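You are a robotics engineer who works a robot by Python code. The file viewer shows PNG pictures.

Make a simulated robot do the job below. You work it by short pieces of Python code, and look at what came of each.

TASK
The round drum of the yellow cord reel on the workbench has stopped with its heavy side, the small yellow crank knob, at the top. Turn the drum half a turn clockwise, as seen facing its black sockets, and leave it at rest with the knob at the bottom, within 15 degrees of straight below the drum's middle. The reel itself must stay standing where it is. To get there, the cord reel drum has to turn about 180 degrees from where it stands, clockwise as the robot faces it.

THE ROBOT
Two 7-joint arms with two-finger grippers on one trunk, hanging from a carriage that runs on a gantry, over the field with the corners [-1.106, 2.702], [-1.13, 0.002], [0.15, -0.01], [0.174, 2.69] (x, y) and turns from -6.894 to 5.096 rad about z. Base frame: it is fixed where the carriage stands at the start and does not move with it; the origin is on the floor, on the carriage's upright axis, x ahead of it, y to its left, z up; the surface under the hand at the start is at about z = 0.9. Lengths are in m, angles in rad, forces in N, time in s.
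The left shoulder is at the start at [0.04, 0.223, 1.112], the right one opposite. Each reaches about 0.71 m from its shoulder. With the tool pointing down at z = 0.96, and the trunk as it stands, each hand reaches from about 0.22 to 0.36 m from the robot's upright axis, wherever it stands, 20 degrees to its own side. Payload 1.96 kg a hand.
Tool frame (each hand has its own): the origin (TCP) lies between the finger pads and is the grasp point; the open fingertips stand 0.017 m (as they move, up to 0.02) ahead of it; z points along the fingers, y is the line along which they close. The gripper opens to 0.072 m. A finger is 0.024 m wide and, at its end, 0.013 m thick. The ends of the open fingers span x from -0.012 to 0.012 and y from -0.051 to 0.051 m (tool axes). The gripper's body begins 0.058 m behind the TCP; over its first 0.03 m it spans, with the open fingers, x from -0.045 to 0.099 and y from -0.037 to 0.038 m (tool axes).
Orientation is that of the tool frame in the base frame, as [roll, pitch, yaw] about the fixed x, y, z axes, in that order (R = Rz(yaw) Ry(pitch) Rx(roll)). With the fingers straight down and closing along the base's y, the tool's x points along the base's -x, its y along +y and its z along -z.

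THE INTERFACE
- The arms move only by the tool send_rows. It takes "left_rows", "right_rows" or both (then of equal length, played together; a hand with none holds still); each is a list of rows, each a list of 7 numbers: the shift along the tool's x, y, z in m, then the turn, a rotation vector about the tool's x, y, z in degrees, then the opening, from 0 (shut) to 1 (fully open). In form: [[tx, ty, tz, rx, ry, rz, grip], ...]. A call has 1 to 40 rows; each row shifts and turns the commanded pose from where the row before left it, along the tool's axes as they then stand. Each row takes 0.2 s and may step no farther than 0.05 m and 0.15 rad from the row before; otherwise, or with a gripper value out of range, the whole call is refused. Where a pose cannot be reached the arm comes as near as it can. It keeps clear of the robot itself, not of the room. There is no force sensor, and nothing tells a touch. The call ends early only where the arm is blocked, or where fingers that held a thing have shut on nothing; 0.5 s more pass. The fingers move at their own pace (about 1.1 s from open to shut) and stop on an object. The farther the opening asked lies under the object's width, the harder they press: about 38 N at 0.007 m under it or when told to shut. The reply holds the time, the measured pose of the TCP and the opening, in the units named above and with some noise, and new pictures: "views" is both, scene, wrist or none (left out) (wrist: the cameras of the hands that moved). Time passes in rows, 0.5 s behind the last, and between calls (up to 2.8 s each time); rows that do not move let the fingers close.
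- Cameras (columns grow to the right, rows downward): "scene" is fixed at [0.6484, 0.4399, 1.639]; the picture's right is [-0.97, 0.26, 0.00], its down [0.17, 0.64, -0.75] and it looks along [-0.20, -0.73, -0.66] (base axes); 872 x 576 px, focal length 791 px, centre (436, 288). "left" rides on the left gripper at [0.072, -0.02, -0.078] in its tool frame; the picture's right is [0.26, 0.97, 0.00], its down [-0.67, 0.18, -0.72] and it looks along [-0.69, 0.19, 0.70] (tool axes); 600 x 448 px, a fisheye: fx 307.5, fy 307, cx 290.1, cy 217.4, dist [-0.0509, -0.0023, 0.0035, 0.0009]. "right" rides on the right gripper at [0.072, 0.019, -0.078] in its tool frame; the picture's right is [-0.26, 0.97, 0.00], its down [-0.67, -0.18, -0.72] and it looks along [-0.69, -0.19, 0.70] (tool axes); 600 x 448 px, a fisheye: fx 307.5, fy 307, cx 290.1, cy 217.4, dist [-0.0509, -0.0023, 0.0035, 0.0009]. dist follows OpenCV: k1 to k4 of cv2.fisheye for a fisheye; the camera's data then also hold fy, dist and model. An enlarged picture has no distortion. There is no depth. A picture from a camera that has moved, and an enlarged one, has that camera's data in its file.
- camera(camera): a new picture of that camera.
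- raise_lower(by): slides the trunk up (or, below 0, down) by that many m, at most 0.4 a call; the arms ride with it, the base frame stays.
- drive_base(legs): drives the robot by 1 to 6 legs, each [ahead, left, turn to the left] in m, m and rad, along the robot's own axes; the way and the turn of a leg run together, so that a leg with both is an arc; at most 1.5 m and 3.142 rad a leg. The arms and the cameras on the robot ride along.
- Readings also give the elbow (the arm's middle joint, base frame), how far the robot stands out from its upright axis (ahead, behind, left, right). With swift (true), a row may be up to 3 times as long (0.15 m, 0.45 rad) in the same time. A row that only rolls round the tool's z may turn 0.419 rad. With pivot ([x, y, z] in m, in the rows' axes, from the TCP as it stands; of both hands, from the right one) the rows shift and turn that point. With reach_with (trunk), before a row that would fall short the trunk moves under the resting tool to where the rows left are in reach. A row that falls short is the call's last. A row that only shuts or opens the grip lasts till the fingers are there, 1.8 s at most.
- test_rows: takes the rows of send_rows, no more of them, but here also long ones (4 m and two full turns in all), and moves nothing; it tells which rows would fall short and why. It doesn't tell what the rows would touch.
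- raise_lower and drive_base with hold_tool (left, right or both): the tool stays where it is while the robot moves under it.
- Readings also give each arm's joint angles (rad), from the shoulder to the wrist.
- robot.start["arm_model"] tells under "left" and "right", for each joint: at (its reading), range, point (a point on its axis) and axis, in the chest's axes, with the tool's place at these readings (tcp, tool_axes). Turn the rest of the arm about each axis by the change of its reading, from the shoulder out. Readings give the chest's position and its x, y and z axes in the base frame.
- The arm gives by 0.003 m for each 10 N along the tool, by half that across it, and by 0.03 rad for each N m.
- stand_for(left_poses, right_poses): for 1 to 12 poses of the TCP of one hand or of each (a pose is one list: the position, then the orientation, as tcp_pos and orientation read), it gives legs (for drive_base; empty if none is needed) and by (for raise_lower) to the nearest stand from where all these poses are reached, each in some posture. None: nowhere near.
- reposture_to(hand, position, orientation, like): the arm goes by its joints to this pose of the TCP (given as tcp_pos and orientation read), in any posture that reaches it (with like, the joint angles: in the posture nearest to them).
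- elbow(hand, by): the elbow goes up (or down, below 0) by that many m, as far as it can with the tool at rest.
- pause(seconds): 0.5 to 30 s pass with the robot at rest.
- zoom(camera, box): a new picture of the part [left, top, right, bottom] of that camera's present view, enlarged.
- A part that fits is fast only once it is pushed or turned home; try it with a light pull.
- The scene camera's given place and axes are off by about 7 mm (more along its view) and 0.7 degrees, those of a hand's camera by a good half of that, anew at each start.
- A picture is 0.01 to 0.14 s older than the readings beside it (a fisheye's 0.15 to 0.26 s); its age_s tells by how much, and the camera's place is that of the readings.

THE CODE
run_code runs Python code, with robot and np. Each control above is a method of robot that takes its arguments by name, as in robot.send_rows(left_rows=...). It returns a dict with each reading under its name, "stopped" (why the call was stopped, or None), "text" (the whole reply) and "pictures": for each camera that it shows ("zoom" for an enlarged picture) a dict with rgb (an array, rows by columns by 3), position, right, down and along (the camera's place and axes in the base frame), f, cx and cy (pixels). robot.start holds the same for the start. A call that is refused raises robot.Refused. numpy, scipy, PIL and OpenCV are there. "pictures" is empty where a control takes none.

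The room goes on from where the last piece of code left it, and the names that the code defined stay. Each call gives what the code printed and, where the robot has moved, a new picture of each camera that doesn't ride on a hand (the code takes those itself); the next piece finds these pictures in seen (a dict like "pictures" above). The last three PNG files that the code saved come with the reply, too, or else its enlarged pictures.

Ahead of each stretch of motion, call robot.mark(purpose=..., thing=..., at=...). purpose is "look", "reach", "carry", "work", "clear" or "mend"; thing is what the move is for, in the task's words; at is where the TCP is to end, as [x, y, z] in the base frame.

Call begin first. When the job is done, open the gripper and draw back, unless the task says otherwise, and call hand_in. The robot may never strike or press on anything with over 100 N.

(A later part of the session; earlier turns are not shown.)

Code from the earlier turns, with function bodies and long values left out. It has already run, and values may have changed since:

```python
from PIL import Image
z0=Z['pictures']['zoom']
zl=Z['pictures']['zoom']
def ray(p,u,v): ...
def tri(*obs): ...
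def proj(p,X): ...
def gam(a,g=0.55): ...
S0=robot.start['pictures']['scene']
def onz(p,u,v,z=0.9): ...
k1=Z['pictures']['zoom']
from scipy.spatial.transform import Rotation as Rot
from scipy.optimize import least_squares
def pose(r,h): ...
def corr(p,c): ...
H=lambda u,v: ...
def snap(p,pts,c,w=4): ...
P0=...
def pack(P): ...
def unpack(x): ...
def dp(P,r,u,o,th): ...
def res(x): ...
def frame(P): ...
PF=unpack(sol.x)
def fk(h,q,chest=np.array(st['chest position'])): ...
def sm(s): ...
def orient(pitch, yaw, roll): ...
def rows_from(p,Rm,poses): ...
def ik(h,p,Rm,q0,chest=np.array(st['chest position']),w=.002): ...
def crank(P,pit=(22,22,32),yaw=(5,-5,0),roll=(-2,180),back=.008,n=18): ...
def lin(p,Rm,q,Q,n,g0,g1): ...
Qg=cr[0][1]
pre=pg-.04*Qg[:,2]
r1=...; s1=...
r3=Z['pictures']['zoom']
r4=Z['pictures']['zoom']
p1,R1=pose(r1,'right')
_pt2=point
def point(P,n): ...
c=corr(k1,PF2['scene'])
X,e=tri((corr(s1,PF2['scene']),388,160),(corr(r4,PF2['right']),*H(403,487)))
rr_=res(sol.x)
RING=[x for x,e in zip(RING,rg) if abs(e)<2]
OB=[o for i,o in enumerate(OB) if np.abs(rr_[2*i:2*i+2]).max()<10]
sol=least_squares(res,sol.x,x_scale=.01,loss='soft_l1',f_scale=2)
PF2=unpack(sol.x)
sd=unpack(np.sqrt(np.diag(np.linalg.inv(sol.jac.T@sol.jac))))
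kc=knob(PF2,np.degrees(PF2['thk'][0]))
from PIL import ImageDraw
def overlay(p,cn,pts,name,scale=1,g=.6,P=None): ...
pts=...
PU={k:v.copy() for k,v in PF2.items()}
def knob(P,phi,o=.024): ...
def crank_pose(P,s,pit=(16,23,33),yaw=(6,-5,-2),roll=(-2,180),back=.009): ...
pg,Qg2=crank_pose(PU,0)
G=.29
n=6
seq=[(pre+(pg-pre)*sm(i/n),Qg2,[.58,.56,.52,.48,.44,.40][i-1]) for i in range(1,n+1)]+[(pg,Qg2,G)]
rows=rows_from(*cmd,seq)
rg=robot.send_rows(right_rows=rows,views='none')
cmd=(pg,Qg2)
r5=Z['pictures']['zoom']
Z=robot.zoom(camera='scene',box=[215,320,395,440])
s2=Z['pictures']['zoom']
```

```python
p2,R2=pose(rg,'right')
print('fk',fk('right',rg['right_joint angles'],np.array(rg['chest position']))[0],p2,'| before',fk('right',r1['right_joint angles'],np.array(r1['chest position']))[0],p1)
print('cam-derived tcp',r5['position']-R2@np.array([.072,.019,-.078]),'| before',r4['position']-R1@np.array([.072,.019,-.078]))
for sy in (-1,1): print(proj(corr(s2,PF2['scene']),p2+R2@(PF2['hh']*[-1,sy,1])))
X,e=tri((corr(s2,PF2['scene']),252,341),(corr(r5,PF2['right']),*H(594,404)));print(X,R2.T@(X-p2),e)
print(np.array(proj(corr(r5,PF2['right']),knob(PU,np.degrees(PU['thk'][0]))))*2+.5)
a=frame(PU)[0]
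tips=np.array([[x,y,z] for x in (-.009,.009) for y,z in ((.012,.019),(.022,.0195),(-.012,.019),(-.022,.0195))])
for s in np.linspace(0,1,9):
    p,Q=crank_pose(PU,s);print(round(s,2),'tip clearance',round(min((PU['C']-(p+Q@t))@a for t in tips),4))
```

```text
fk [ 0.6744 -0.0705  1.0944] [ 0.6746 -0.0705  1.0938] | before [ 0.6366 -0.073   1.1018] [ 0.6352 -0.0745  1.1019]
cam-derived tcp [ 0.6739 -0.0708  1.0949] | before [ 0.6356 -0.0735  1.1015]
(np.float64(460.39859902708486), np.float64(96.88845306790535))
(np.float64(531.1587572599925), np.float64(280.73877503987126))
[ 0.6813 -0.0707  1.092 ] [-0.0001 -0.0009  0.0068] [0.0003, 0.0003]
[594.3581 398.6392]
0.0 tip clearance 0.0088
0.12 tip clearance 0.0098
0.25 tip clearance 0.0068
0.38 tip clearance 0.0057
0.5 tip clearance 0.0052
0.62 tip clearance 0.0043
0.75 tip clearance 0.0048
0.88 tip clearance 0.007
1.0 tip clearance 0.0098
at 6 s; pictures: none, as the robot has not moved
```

```python
off=np.array([.0011,.0005,.0002]);cmd=(pg+off,Qg2)
S1=.17;n=7
seq=[]
for i in range(1,n+1):
    s=S1*sm(i/n);p,Q=crank_pose(PU,s);seq.append((p+off*(1-sm(i/n)),Q,G))
rows=rows_from(*cmd,seq)
print(np.radians(max(np.linalg.norm(r[3:6]) for r in rows)))
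robot.mark(purpose='work',thing='cord reel drum, turned clockwise by its crank knob',at=[float(v) for v in crank_pose(PU,1)[0]])
rc=robot.send_rows(right_rows=rows,views='none');cmd=seq[-1][:2];print(rc['text'],cmd[0])
Z=robot.zoom(camera='right',box=[160,100,420,360]); r6=Z['pictures']['zoom'];Image.fromarray(gam(r6['rgb'],.5)).resize((1200,1200),Image.LANCZOS).save('r6.png')
Z=robot.zoom(camera='scene',box=[215,320,395,440]); s3=Z['pictures']['zoom'];Image.fromarray(s3['rgb']).save('s3.png')
```

```text
0.12814068904874584
t: 7.3
left_tcp_pos: [0.4052, 0.1287, 1.2561]
left_orientation: [3.141, 0.0, 3.141]
left_width: 0.0718
left_joint angles: [2.81, -0.134, 0.223, 1.019, 0.253, -1.775, 0.007]
left_elbow: [0.1534, 0.1834, 1.3474]
right_tcp_pos: [0.6701, -0.1103, 1.0855]
right_orientation: [2.137, 0.964, 2.07]
right_width: 0.021
right_joint angles: [2.173, -0.054, 0.447, 1.117, 0.377, 0.243, 0.375]
right_elbow: [0.2702, -0.196, 1.2377]
right joints allow a turn about the tool's z of: [4.887, -3.84]
trunk travel left (down, up): [-0.515, 0.325]
robot x, y, heading: [-0.0015, -0.0011, -0.002]
stands out: [0.696, 0.094, 0.28, 0.278]
chest position: [0.001, 0.0001, 1.1129]
chest axes: [[1.0, 0.0, 0.0002], [0.0, 1.0, 0.0], [-0.0002, 0.0, 1.0]] [ 0.6721 -0.1104  1.0851]
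at 7 s; pictures: scene, r6.png, s3.png
```

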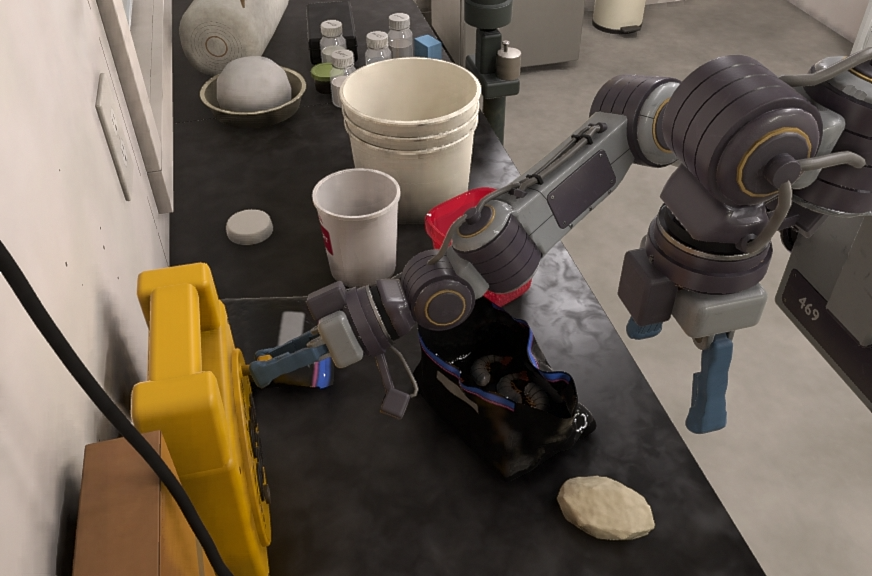

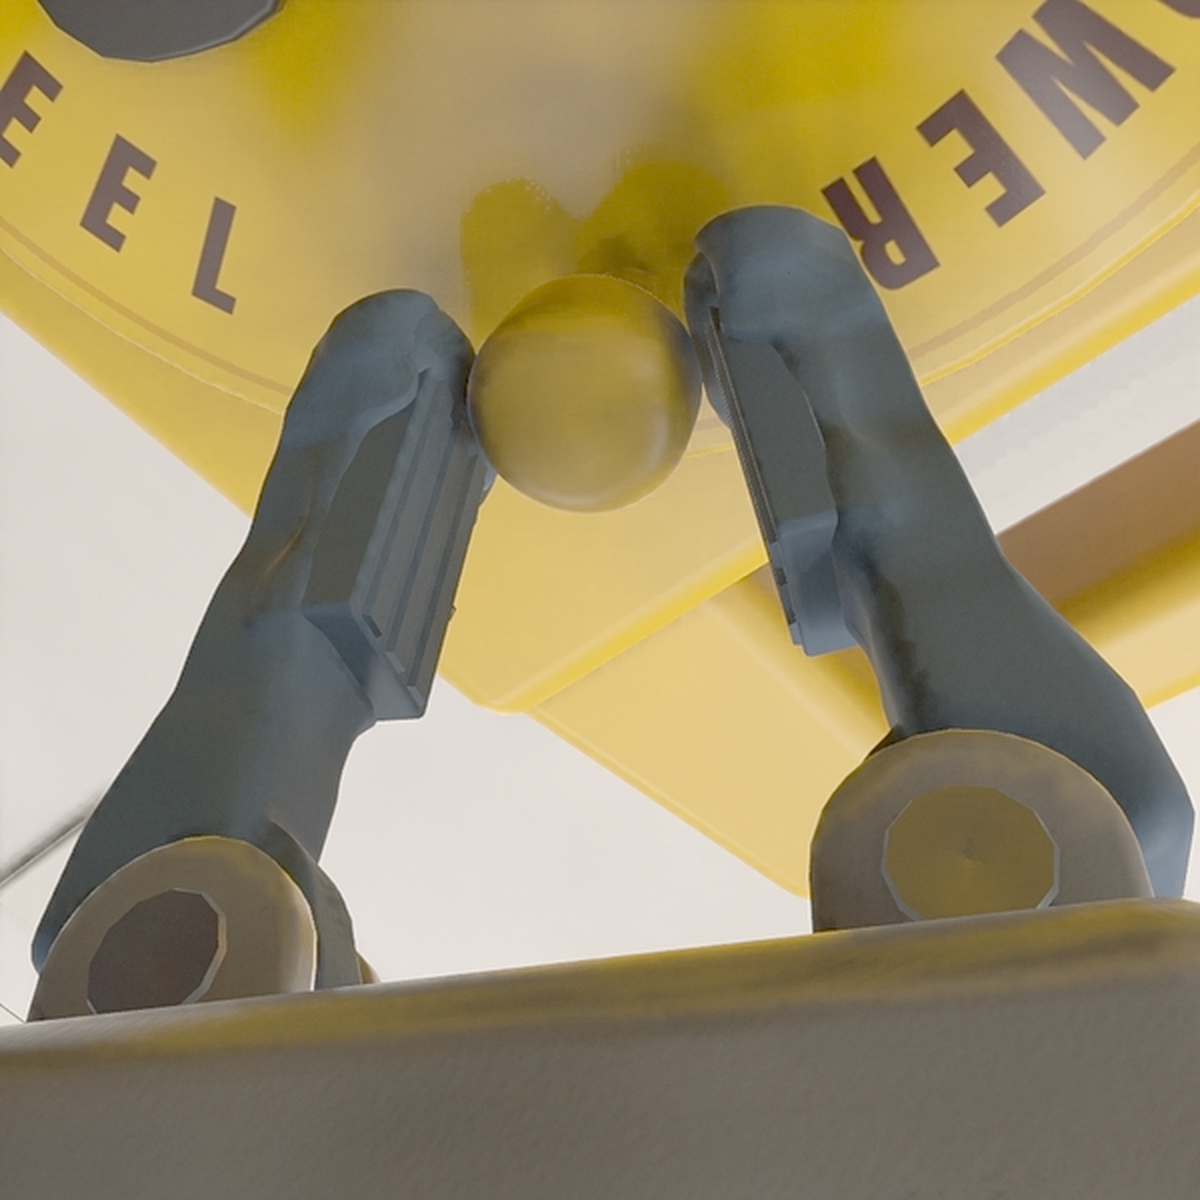

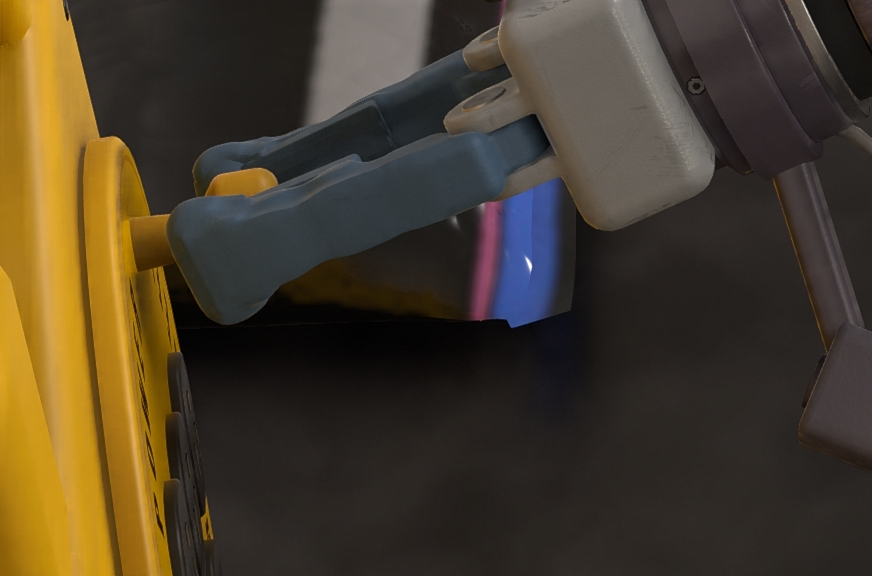

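```python
Z=robot.zoom(camera='scene',box=[60,240,400,576]); z1=Z['pictures']['zoom']
def cmpimg(a,b):
    ga=a['rgb'].mean(2);gb=b['rgb'].mean(2);gb=gb*np.median(ga)/np.median(gb)
    return gam(np.clip(np.stack([ga,gb,gb],2),0,255),.7)
Image.fromarray(cmpimg(z0,z1)).resize((1744,1152),Image.LANCZOS).save('c1.png')
Z=robot.zoom(camera='left',box=[30,150,210,330]); zl1=Z['pictures']['zoom'];Image.fromarray(cmpimg(zl,zl1)).resize((1200,1200),Image.LANCZOS).save('c2.png')
c=robot.camera(camera='right');Image.fromarray(c['pictures']['right']['rgb']).resize((1200,896),Image.LANCZOS).save('r7.png')
p3,R3=pose(rc,'right')
print('fk',fk('right',rc['right_joint angles'],np.array(rc['chest position']))[0],p3,r6['position']-R3@np.array([.072,.019,-.078]),c['pictures']['right']['position']-R3@np.array([.072,.019,-.078]))
print('rot err',Rot.from_matrix(R3@cmd[1].T).as_rotvec(),Rot.from_matrix(R2@Qg2.T).as_rotvec(),Rot.from_matrix(R1@Qg.T).as_rotvec())
```

```text
fk [ 0.6711 -0.1101  1.0856] [ 0.6701 -0.1103  1.0855] [ 0.6715 -0.1119  1.0863] [ 0.6715 -0.1119  1.0863]
rot err [ 0.0022 -0.004   0.0053] [0.0005 0.0045 0.002 ] [ 0.0019 -0.0013 -0.001 ]
at 7 s; pictures: c1.png, c2.png, r7.png
```

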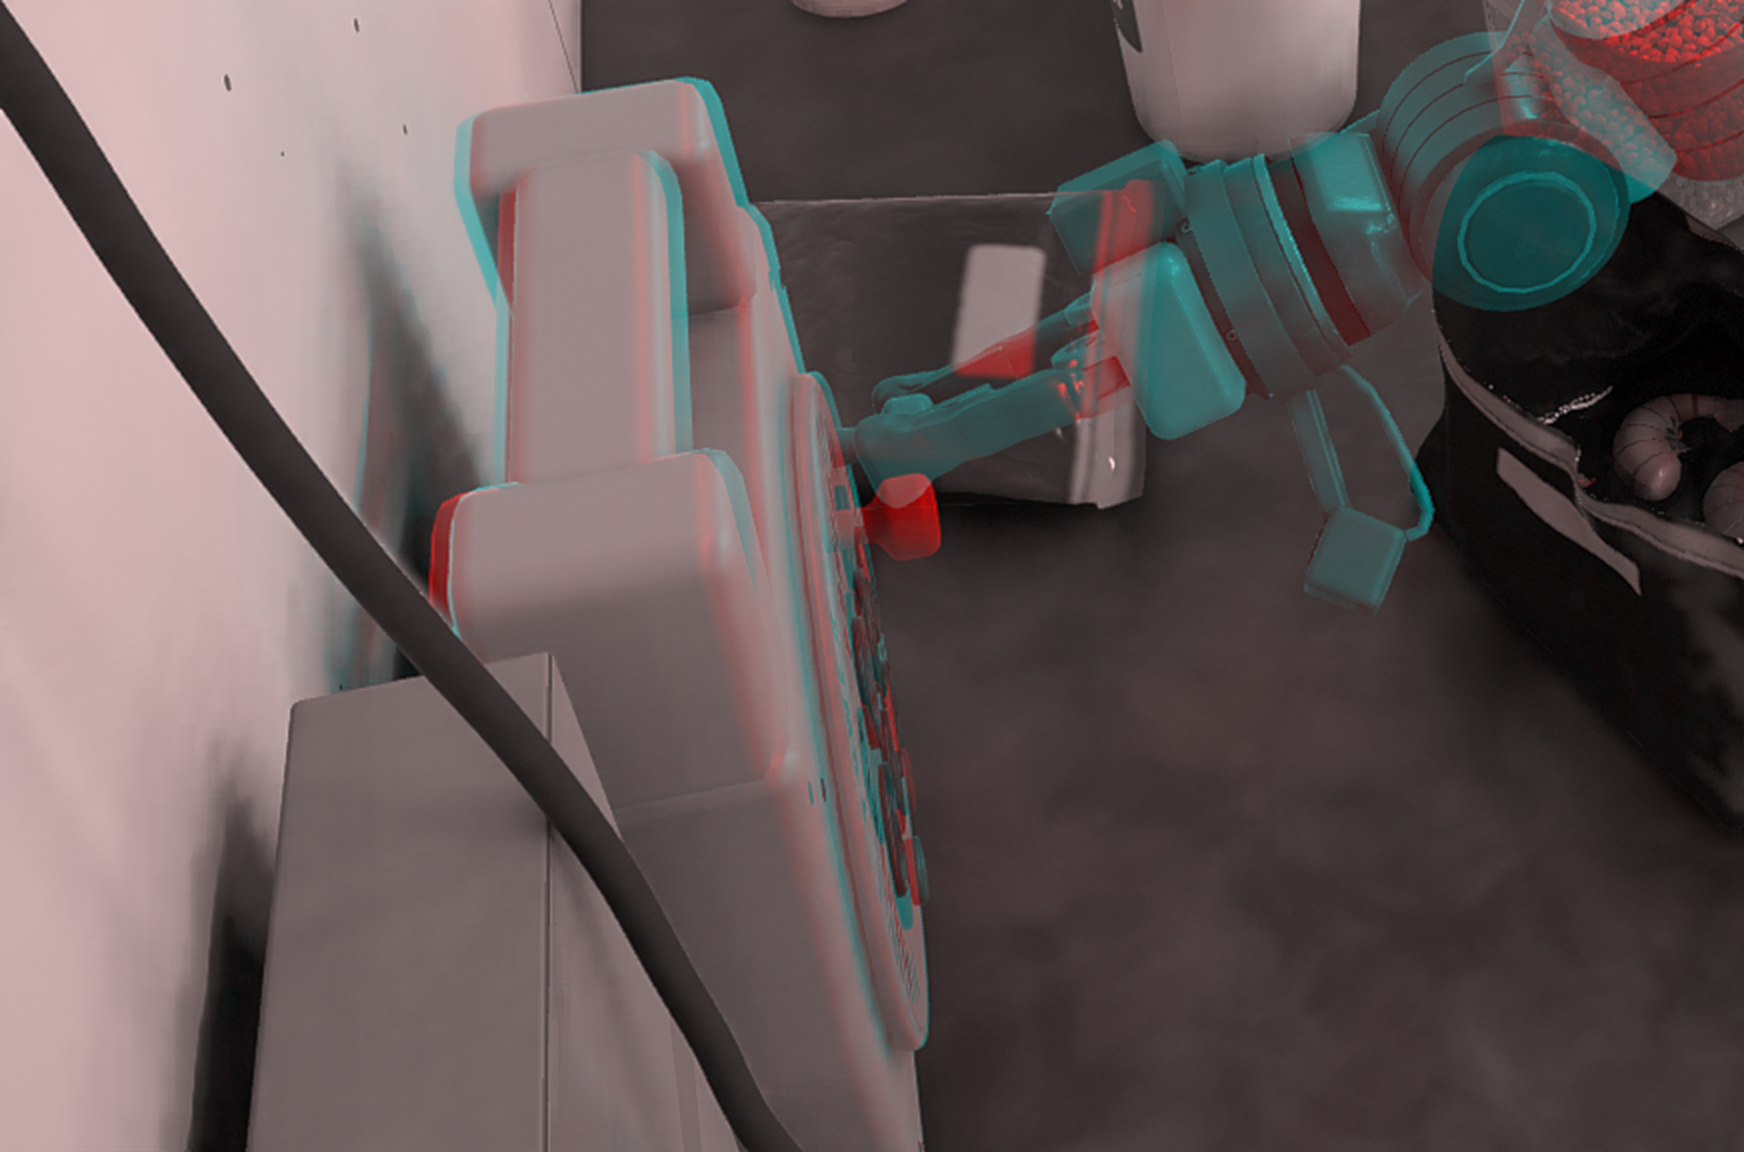

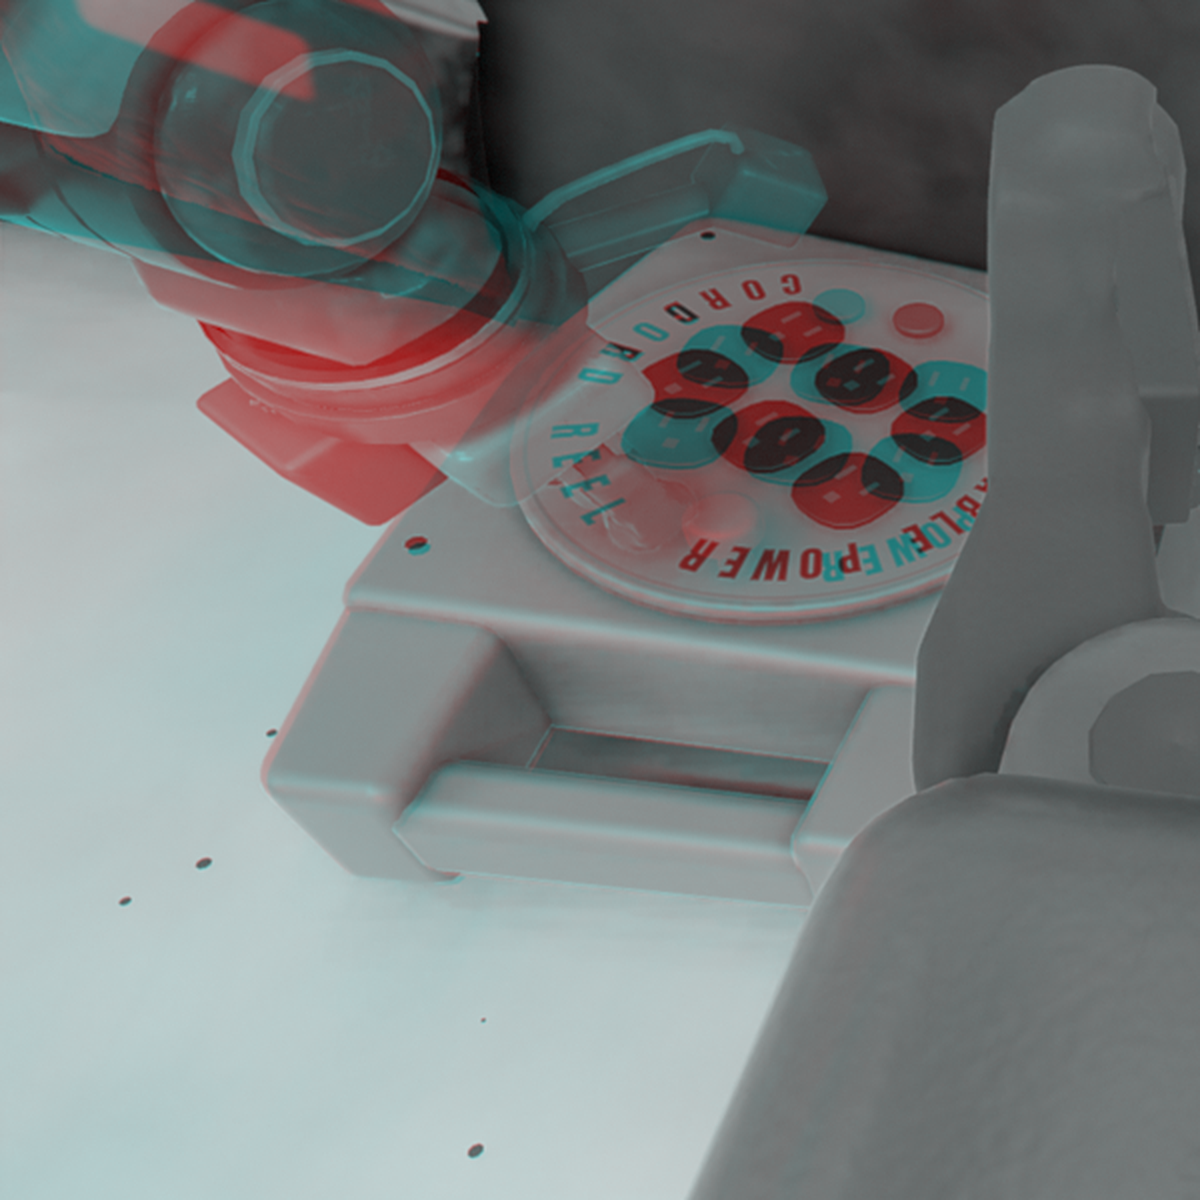

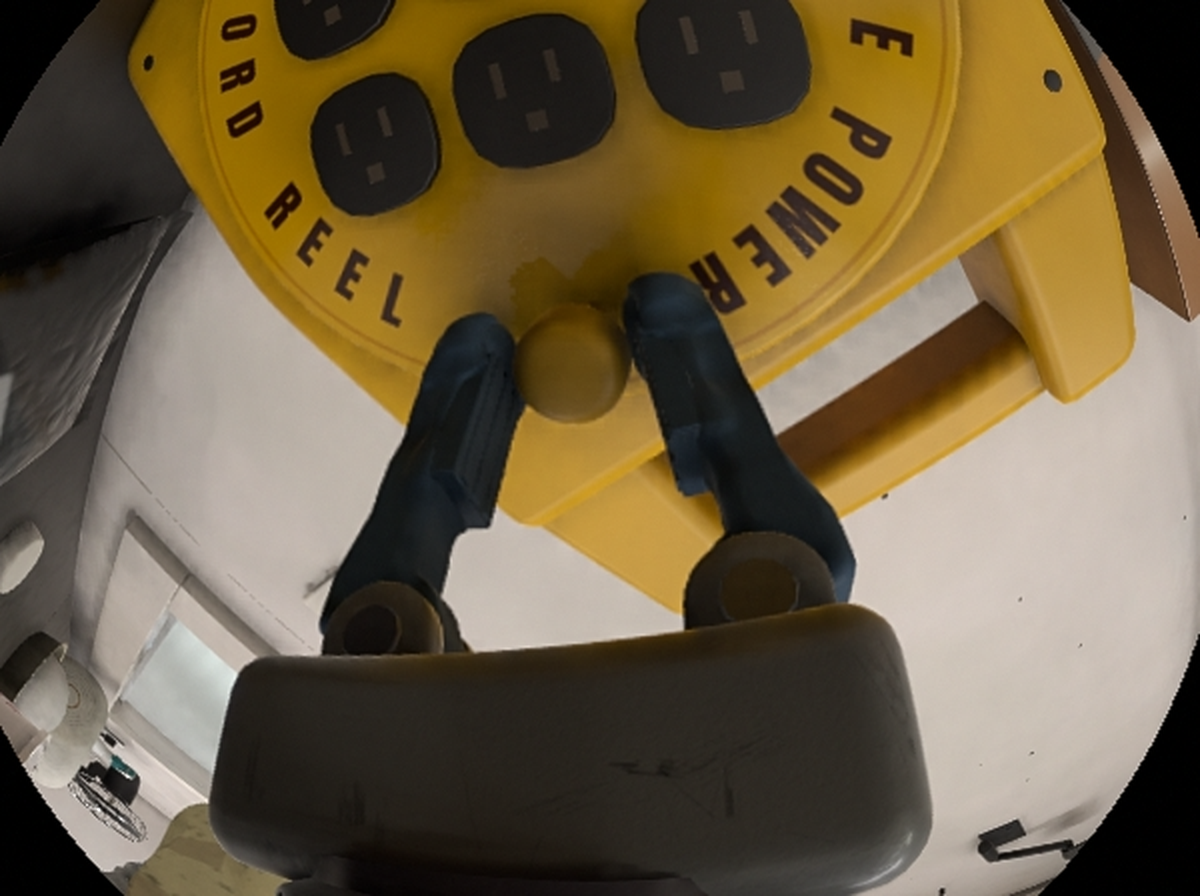

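```python
q=np.array(rg['right_joint angles'])
for s in np.linspace(0,S1,6): q,e=ik('right',*crank_pose(PU,s),q)
print('pred',np.round(q,3),'actual',rc['right_joint angles'])
q=np.array(rc['right_joint angles'])
rim=[PF2['bagA']+(PF2['bagB']-PF2['bagA'])*t for t in np.linspace(-.3,1.1,15)]+[np.array([.36,-.07,1.0]),PF2['bagC'],np.array([.47,-.26,1.02])]
for i,s in enumerate(np.linspace(S1,1,25)):
    q,e=ik('right',*crank_pose(PU,s),q);pts=fk('right',q)[2]
    ax=[pts[3]+(pts[4]-pts[3])*t for t in np.linspace(0,1,8)]+[pts[5],pts[6]]
    if i%3==0: print(round(s,2),np.round(q,2),np.round(pts[3],3),np.round(pts[4],3),np.round(pts[5],3),round(min(np.linalg.norm(x-y) for x in ax for y in rim),3))
```

```text
pred [ 2.168 -0.058  0.446  1.103  0.382  0.231  0.374] actual [2.173, -0.054, 0.447, 1.117, 0.377, 0.243, 0.375]
0.17 [ 2.17 -0.06  0.45  1.1   0.38  0.23  0.37] [ 0.269 -0.195  1.238] [ 0.448 -0.116  1.174] [ 0.508 -0.112  1.139] 0.149
0.27 [2.12 0.03 0.56 1.11 0.45 0.28 0.6 ] [ 0.276 -0.215  1.228] [ 0.452 -0.128  1.167] [ 0.509 -0.125  1.127] 0.137
0.38 [2.05 0.09 0.67 1.1  0.51 0.33 0.82] [ 0.283 -0.23   1.213] [ 0.457 -0.137  1.154] [ 0.511 -0.133  1.111] 0.121
0.48 [1.96 0.14 0.78 1.07 0.54 0.38 1.02] [ 0.289 -0.24   1.194] [ 0.462 -0.142  1.138] [ 0.513 -0.135  1.092] 0.103
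0.59 [1.87 0.16 0.89 1.02 0.57 0.42 1.22] [ 0.295 -0.243  1.172] [ 0.467 -0.142  1.12 ] [ 0.515 -0.132  1.072] 0.086
0.69 [1.77 0.16 1.02 0.95 0.59 0.45 1.42] [ 0.3  -0.24  1.15] [ 0.471 -0.136  1.104] [ 0.518 -0.122  1.055] 0.076
0.79 [1.67 0.12 1.16 0.86 0.61 0.48 1.61] [ 0.302 -0.23   1.128] [ 0.476 -0.125  1.091] [ 0.521 -0.106  1.042] 0.073
0.9 [1.59 0.07 1.32 0.74 0.62 0.49 1.81] [ 0.303 -0.213  1.11 ] [ 0.48  -0.112  1.084] [ 0.525 -0.088  1.036] 0.079
1.0 [ 1.52 -0.02  1.5   0.58  0.62  0.5   1.99] [ 0.3   -0.19   1.098] [ 0.484 -0.097  1.083] [ 0.528 -0.068  1.038] 0.088
at 7 s; pictures: none, as the robot has not moved
```

```python
G2=.352;n=27
w=np.minimum(1,np.minimum((np.arange(n)+.5)/5,(n-np.arange(n)-.5)/5));ss=S1+(1-S1)*np.cumsum(w)/w.sum()
off2=np.array([.001,0,0])
seq=[]
for i,s in enumerate(ss):
    p,Q=crank_pose(PU,s);seq.append((p+off2*min(1,(i+1)/2),Q,G2))
rows=rows_from(*cmd,seq)
print(np.radians(max(np.linalg.norm(r[3:6]) for r in rows)))
T=robot.test_rows(right_rows=rows);print(T['text'])
if T['text'].startswith('every'):
    robot.mark(purpose='work',thing='cord reel drum, turned clockwise by its crank knob',at=[float(v) for v in seq[-1][0]])
    rd=robot.send_rows(right_rows=rows,views='wrist');cmd=seq[-1][:2];print(rd['text'],cmd[0])
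    Image.fromarray(gam(rd['pictures']['right']['rgb'],.7)).resize((1200,896),Image.LANCZOS).save('r8.png')
    Z=robot.zoom(camera='scene',box=[60,240,400,576]); z2=Z['pictures']['zoom'];Image.fromarray(cmpimg(z0,z2)).save('c1.png')
    Z=robot.zoom(camera='left',box=[30,150,210,330]); zl2=Z['pictures']['zoom'];Image.fromarray(zl2['rgb']).save('zl2.png')
```

```text
0.13023154530460393
every row is in reach
t: 12.9
left_tcp_pos: [0.405, 0.1287, 1.2559]
left_orientation: [3.141, 0.0, 3.141]
left_width: 0.0718
left_joint angles: [2.81, -0.134, 0.223, 1.019, 0.253, -1.775, 0.007]
left_elbow: [0.1534, 0.1834, 1.3474]
right_tcp_pos: [0.6728, -0.073, 0.9455]
right_orientation: [-3.135, -0.992, -0.04]
right_width: 0.0257
right_joint angles: [1.52, -0.026, 1.504, 0.565, 0.613, 0.497, 1.977]
right_elbow: [0.3006, -0.1888, 1.097]
right joints allow a turn about the tool's z of: [2.443, -6.283]
trunk travel left (down, up): [-0.515, 0.325]
robot x, y, heading: [-0.0015, -0.0011, -0.002]
stands out: [0.698, 0.094, 0.28, 0.275]
chest position: [0.0008, 0.0002, 1.1129]
chest axes: [[1.0, 0.0, 0.0], [0.0, 1.0, 0.0001], [0.0, -0.0001, 1.0]] [ 0.6745 -0.0734  0.9442]
at 13 s; pictures: scene, r8.png, c1.png, zl2.png
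```

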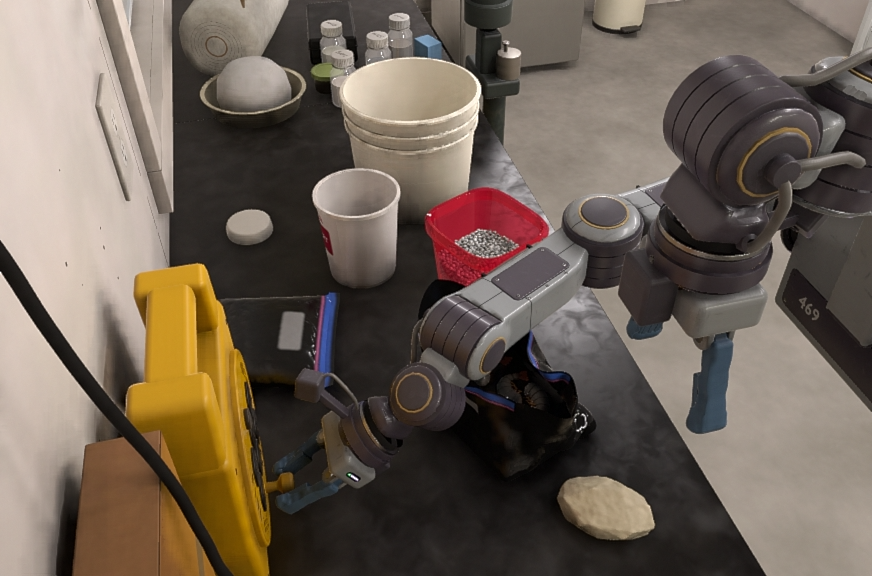

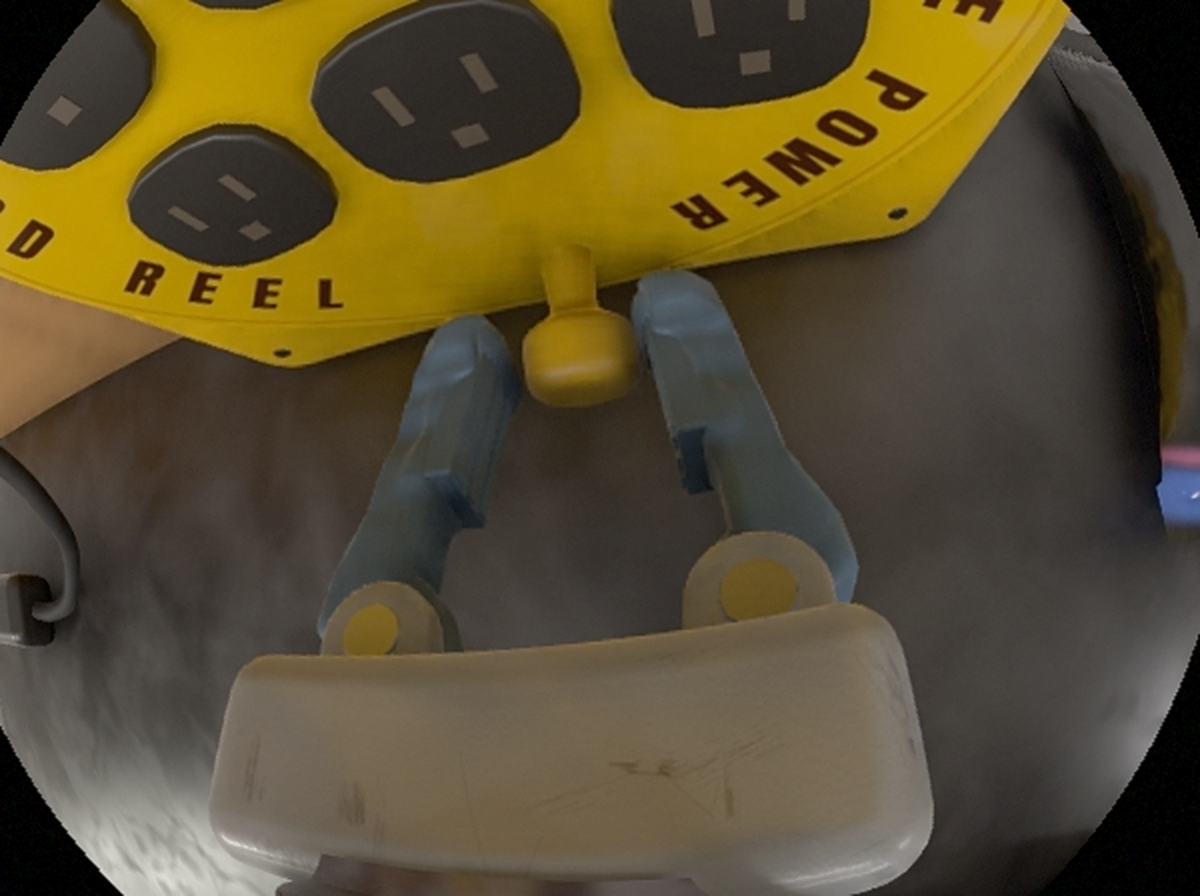

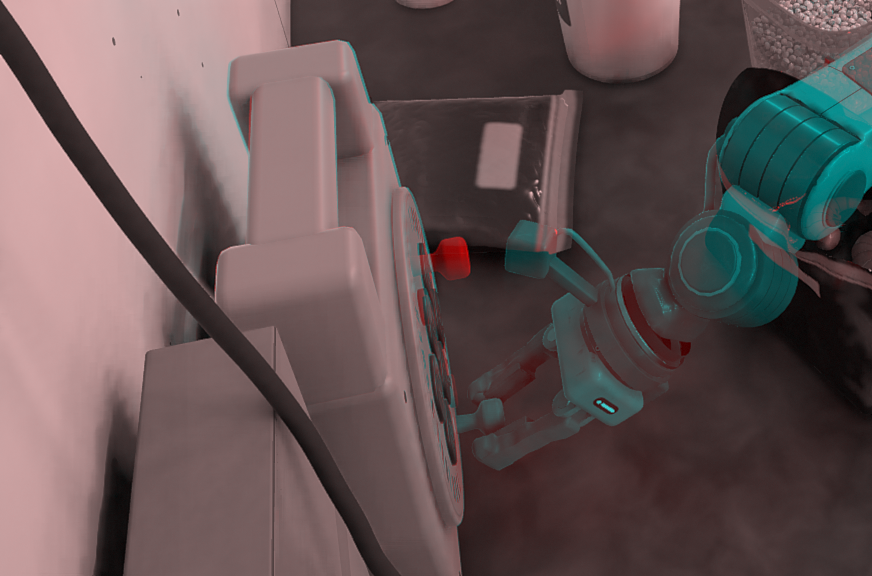

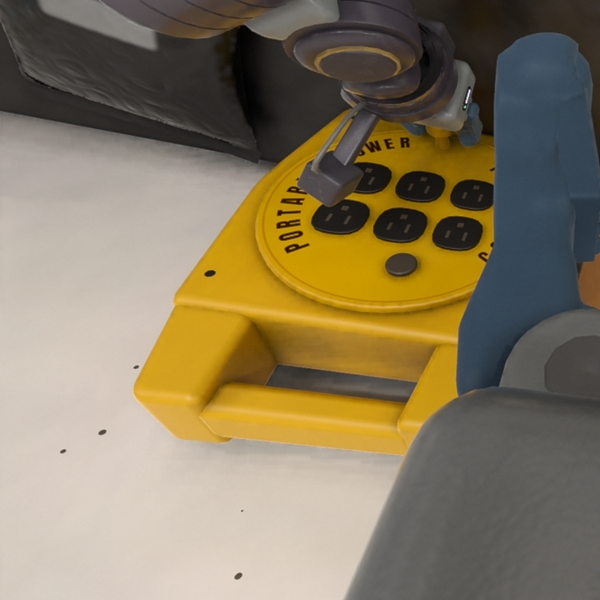

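```python
pe,Qe=cmd;end=pe+np.array([-.075,0,.11]);c1=pe-.045*Qe[:,2]+np.array([0,0,.01]);n=10
seq=[]
for i in range(1,n+1):
    s=sm(max(0,i-1)/(n-1));seq.append(((1-s)**2*pe+2*s*(1-s)*c1+s*s*end,Qe,min(1,G2+.16*i)))
q=np.array(rd['right_joint angles']);ok=True
for p,Q,g in seq:
    q,e=ik('right',p,Q,q);pts=fk('right',q)[2]
    ax=[pts[3]+(pts[4]-pts[3])*t for t in np.linspace(0,1,8)]+[pts[5],pts[6]];cl=min(np.linalg.norm(x-y) for x in ax for y in rim)
    print(np.round(p,3),np.round(pts[3],3),round(cl,3));ok&=cl>.07 and pts[3][2]>1.08
rows=rows_from(*cmd,seq);T=robot.test_rows(right_rows=rows);print(T['text'],ok)
if ok and T['text'].startswith('every'):
    robot.mark(purpose='clear',thing='yellow crank knob of the cord reel',at=[float(v) for v in end])
    re_=robot.send_rows(right_rows=rows,views='wrist');cmd=seq[-1][:2];print(re_['text'])
    Image.fromarray(gam(re_['pictures']['right']['rgb'],.7)).resize((1200,896),Image.LANCZOS).save('r9.png')
    Z=robot.zoom(camera='left',box=[65,155,175,265]); l3=Z['pictures']['zoom'];Image.fromarray(l3['rgb']).resize((1200,1200),Image.LANCZOS).save('l3.png')
    S9=robot.camera(camera='scene')['pictures']['scene'];Image.fromarray(cmpimg(S0,S9)).save('c3.png')
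```

```text
[ 0.674 -0.073  0.944] [ 0.3   -0.188  1.098] 0.088
[ 0.672 -0.073  0.947] [ 0.301 -0.193  1.1  ] 0.091
[ 0.665 -0.073  0.954] [ 0.302 -0.205  1.104] 0.089
[ 0.655 -0.073  0.965] [ 0.303 -0.219  1.111] 0.089
[ 0.643 -0.073  0.98 ] [ 0.303 -0.231  1.12 ] 0.094
[ 0.631 -0.073  0.998] [ 0.302 -0.24   1.129] 0.104
[ 0.619 -0.073  1.018] [ 0.3   -0.247  1.138] 0.112
[ 0.609 -0.073  1.036] [ 0.299 -0.25   1.147] 0.121
[ 0.602 -0.073  1.049] [ 0.298 -0.252  1.154] 0.129
[ 0.599 -0.073  1.054] [ 0.297 -0.252  1.156] 0.133
every row is in reach True
t: 15.6
left_tcp_pos: [0.405, 0.1287, 1.2559]
left_orientation: [3.141, 0.0, 3.141]
left_width: 0.0718
left_joint angles: [2.81, -0.134, 0.223, 1.019, 0.253, -1.775, 0.007]
left_elbow: [0.1534, 0.1834, 1.3474]
right_tcp_pos: [0.5993, -0.0739, 1.0549]
right_orientation: [-3.134, -0.997, -0.042]
right_width: 0.0711
right_joint angles: [1.721, 0.218, 1.731, 1.194, 1.159, 0.74, 2.349]
right_elbow: [0.2967, -0.2525, 1.1576]
right joints allow a turn about the tool's z of: [1.571, -5.411]
trunk travel left (down, up): [-0.515, 0.325]
robot x, y, heading: [-0.0015, -0.0011, -0.002]
stands out: [0.623, 0.094, 0.28, 0.32]
chest position: [0.0008, 0.0001, 1.1129]
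chest axes: [[1.0, 0.0, 0.0], [0.0, 1.0, 0.0], [0.0, 0.0, 1.0]]
at 16 s; pictures: scene, r9.png, l3.png, c3.png
```

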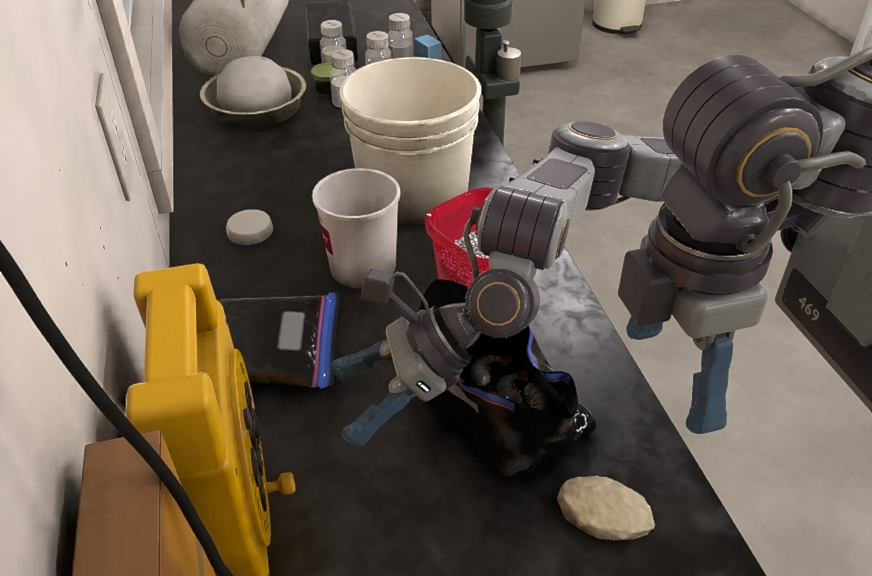

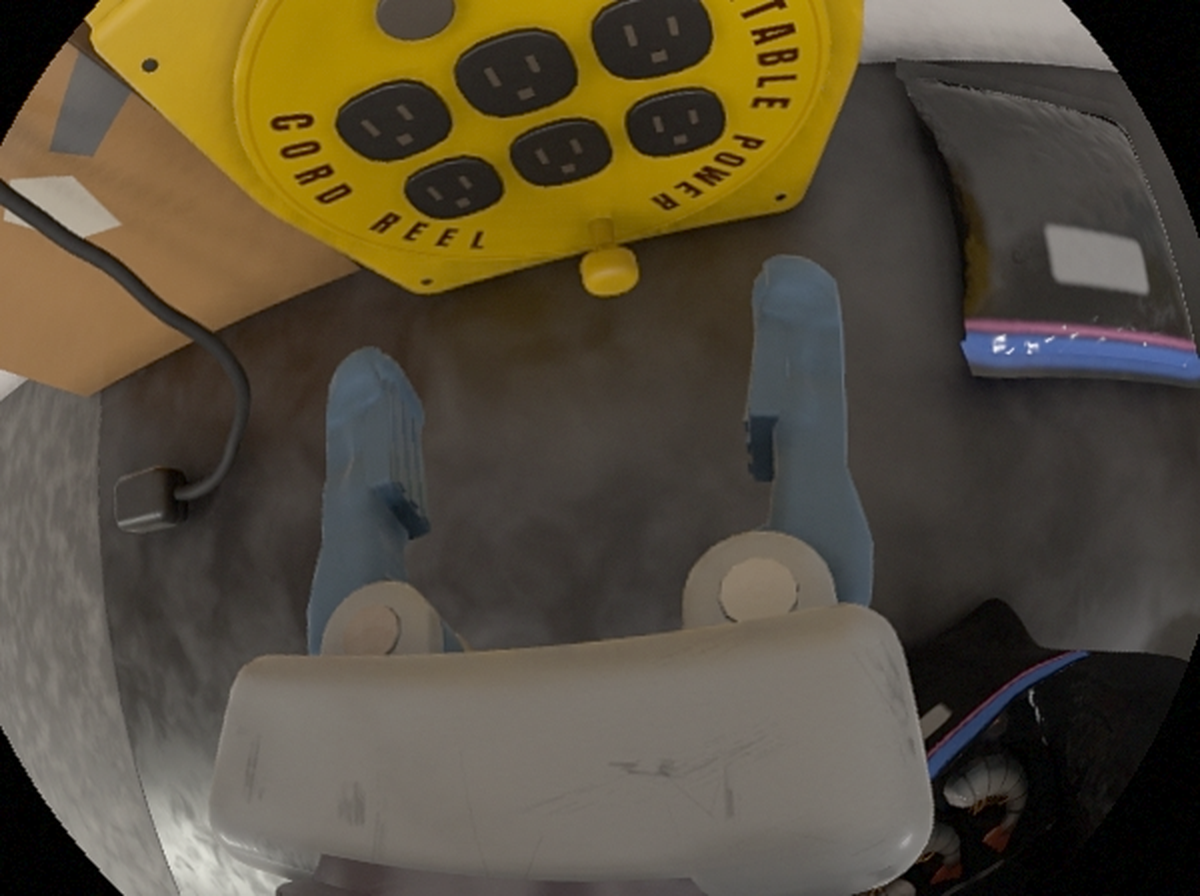

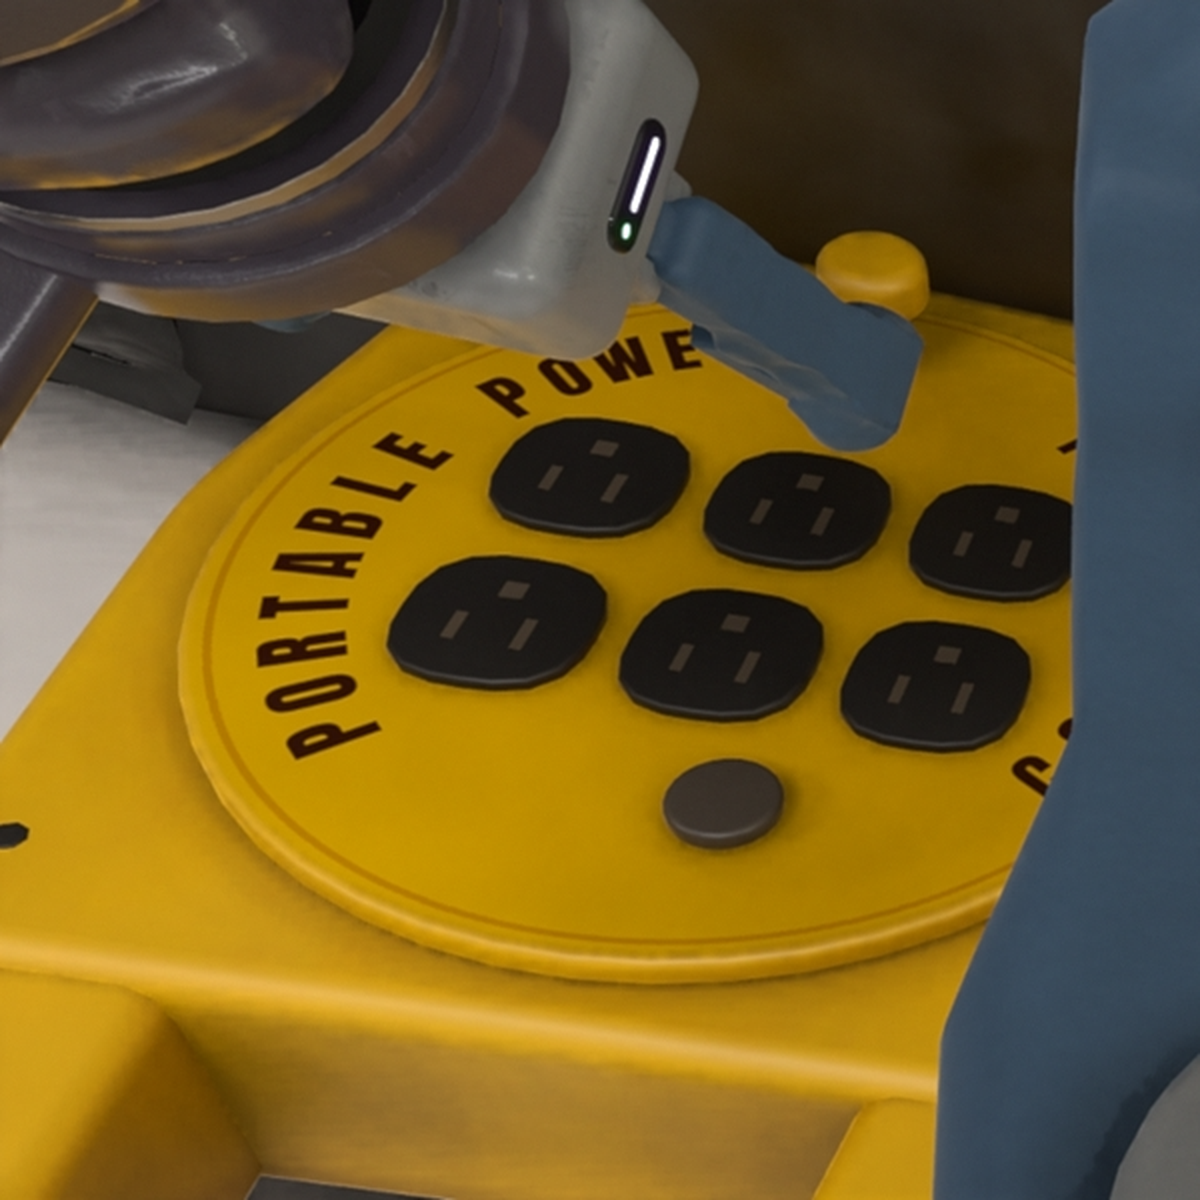

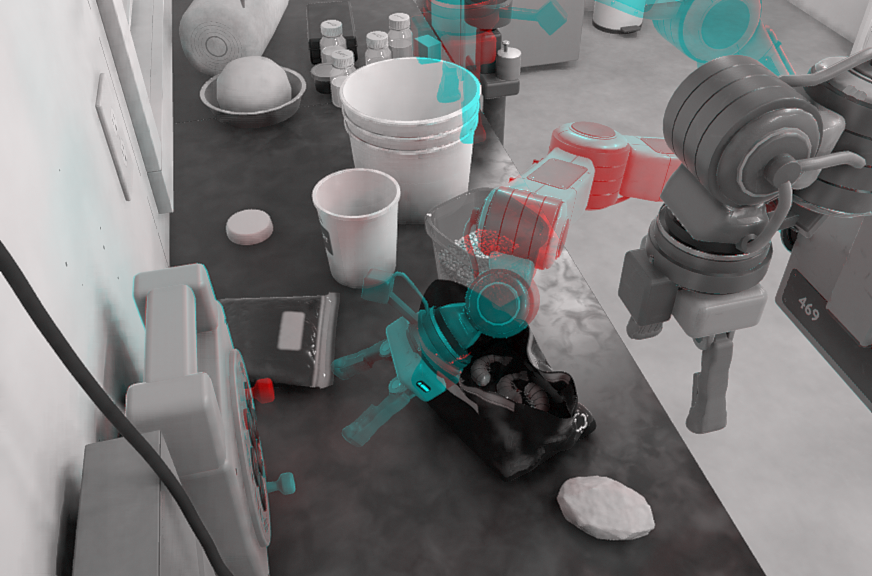

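```python
a,rt,up=frame(PF2)
def onface(p,u,v,o):
    O,d=ray(corr(p,PF2['left']),*H(u,v));X=O+d*((PF2['C']-o*a-O)@a)/(d@a);return np.array([(X-PF2['C'])@rt,(X-PF2['C'])@up])
k=onface(l3,870,260,.030);print('knob',k,np.degrees(np.arctan2(*k))%360)
v=onface(l3,946,655,.003)-onface(l3,514,591,.003);print('socket row',np.degrees(np.arctan2(-v[1],v[0]))%360)
Z=robot.zoom(camera='left',box=[65,155,175,265]); l4=Z['pictures']['zoom']
Z=robot.zoom(camera='left',box=[30,150,210,330]); zl3=Z['pictures']['zoom']
Image.fromarray(cmpimg(zl2,zl3)).resize((1200,1200),Image.LANCZOS).save('c4.png')
```

```text
knob [ 0.0024 -0.0744] 178.15285219245064
socket row 177.40210396005014
at 16 s; pictures: c4.png
```

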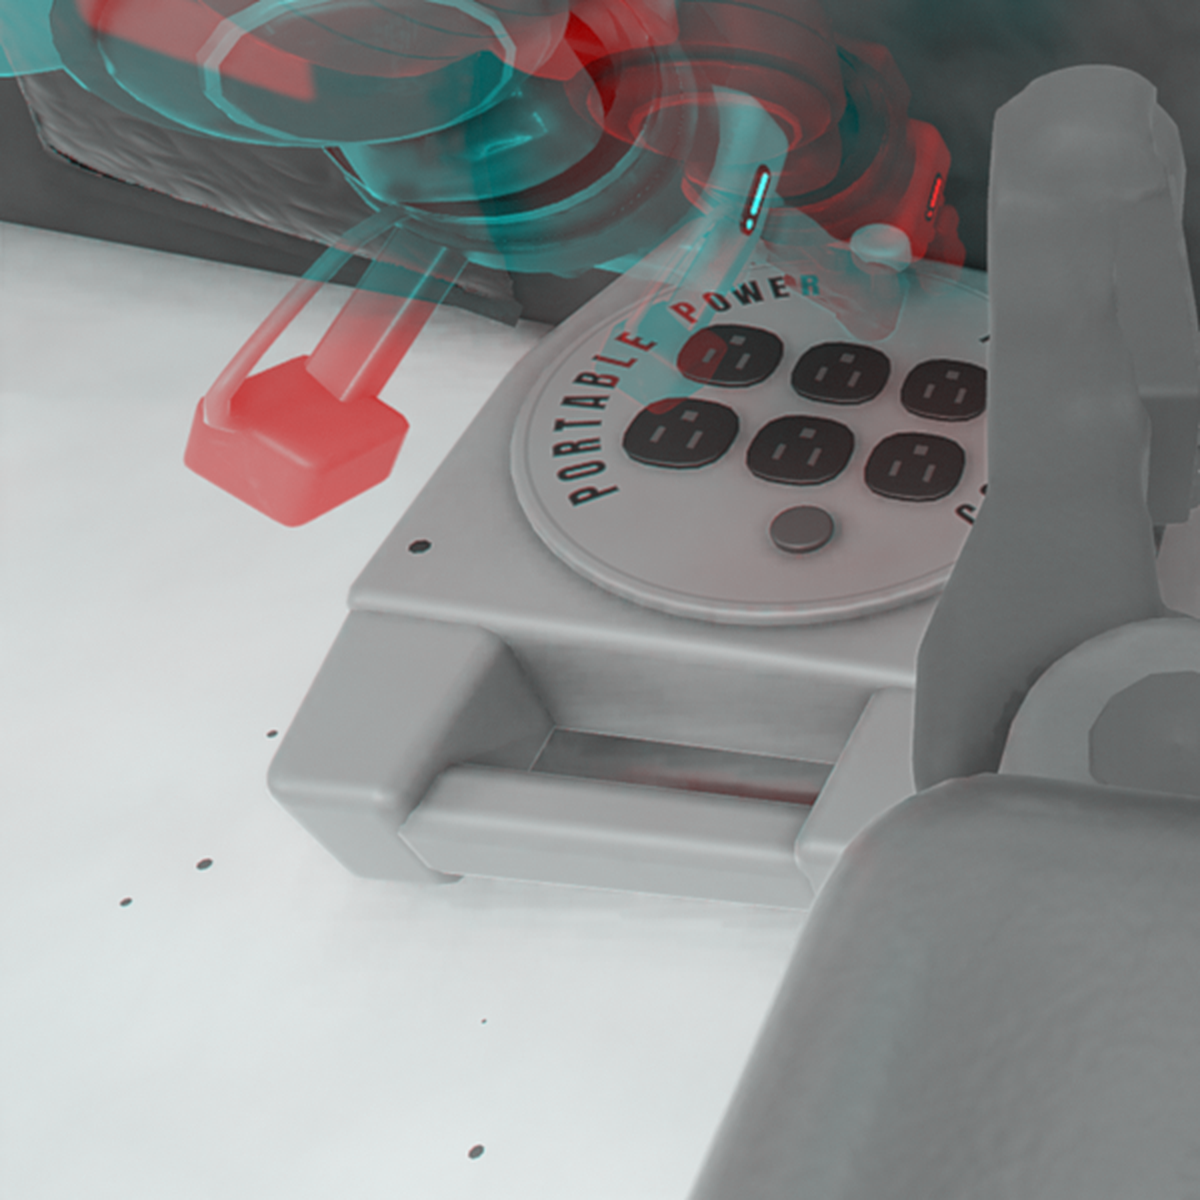

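Request:
hand_in()

```text
Handed in.
```

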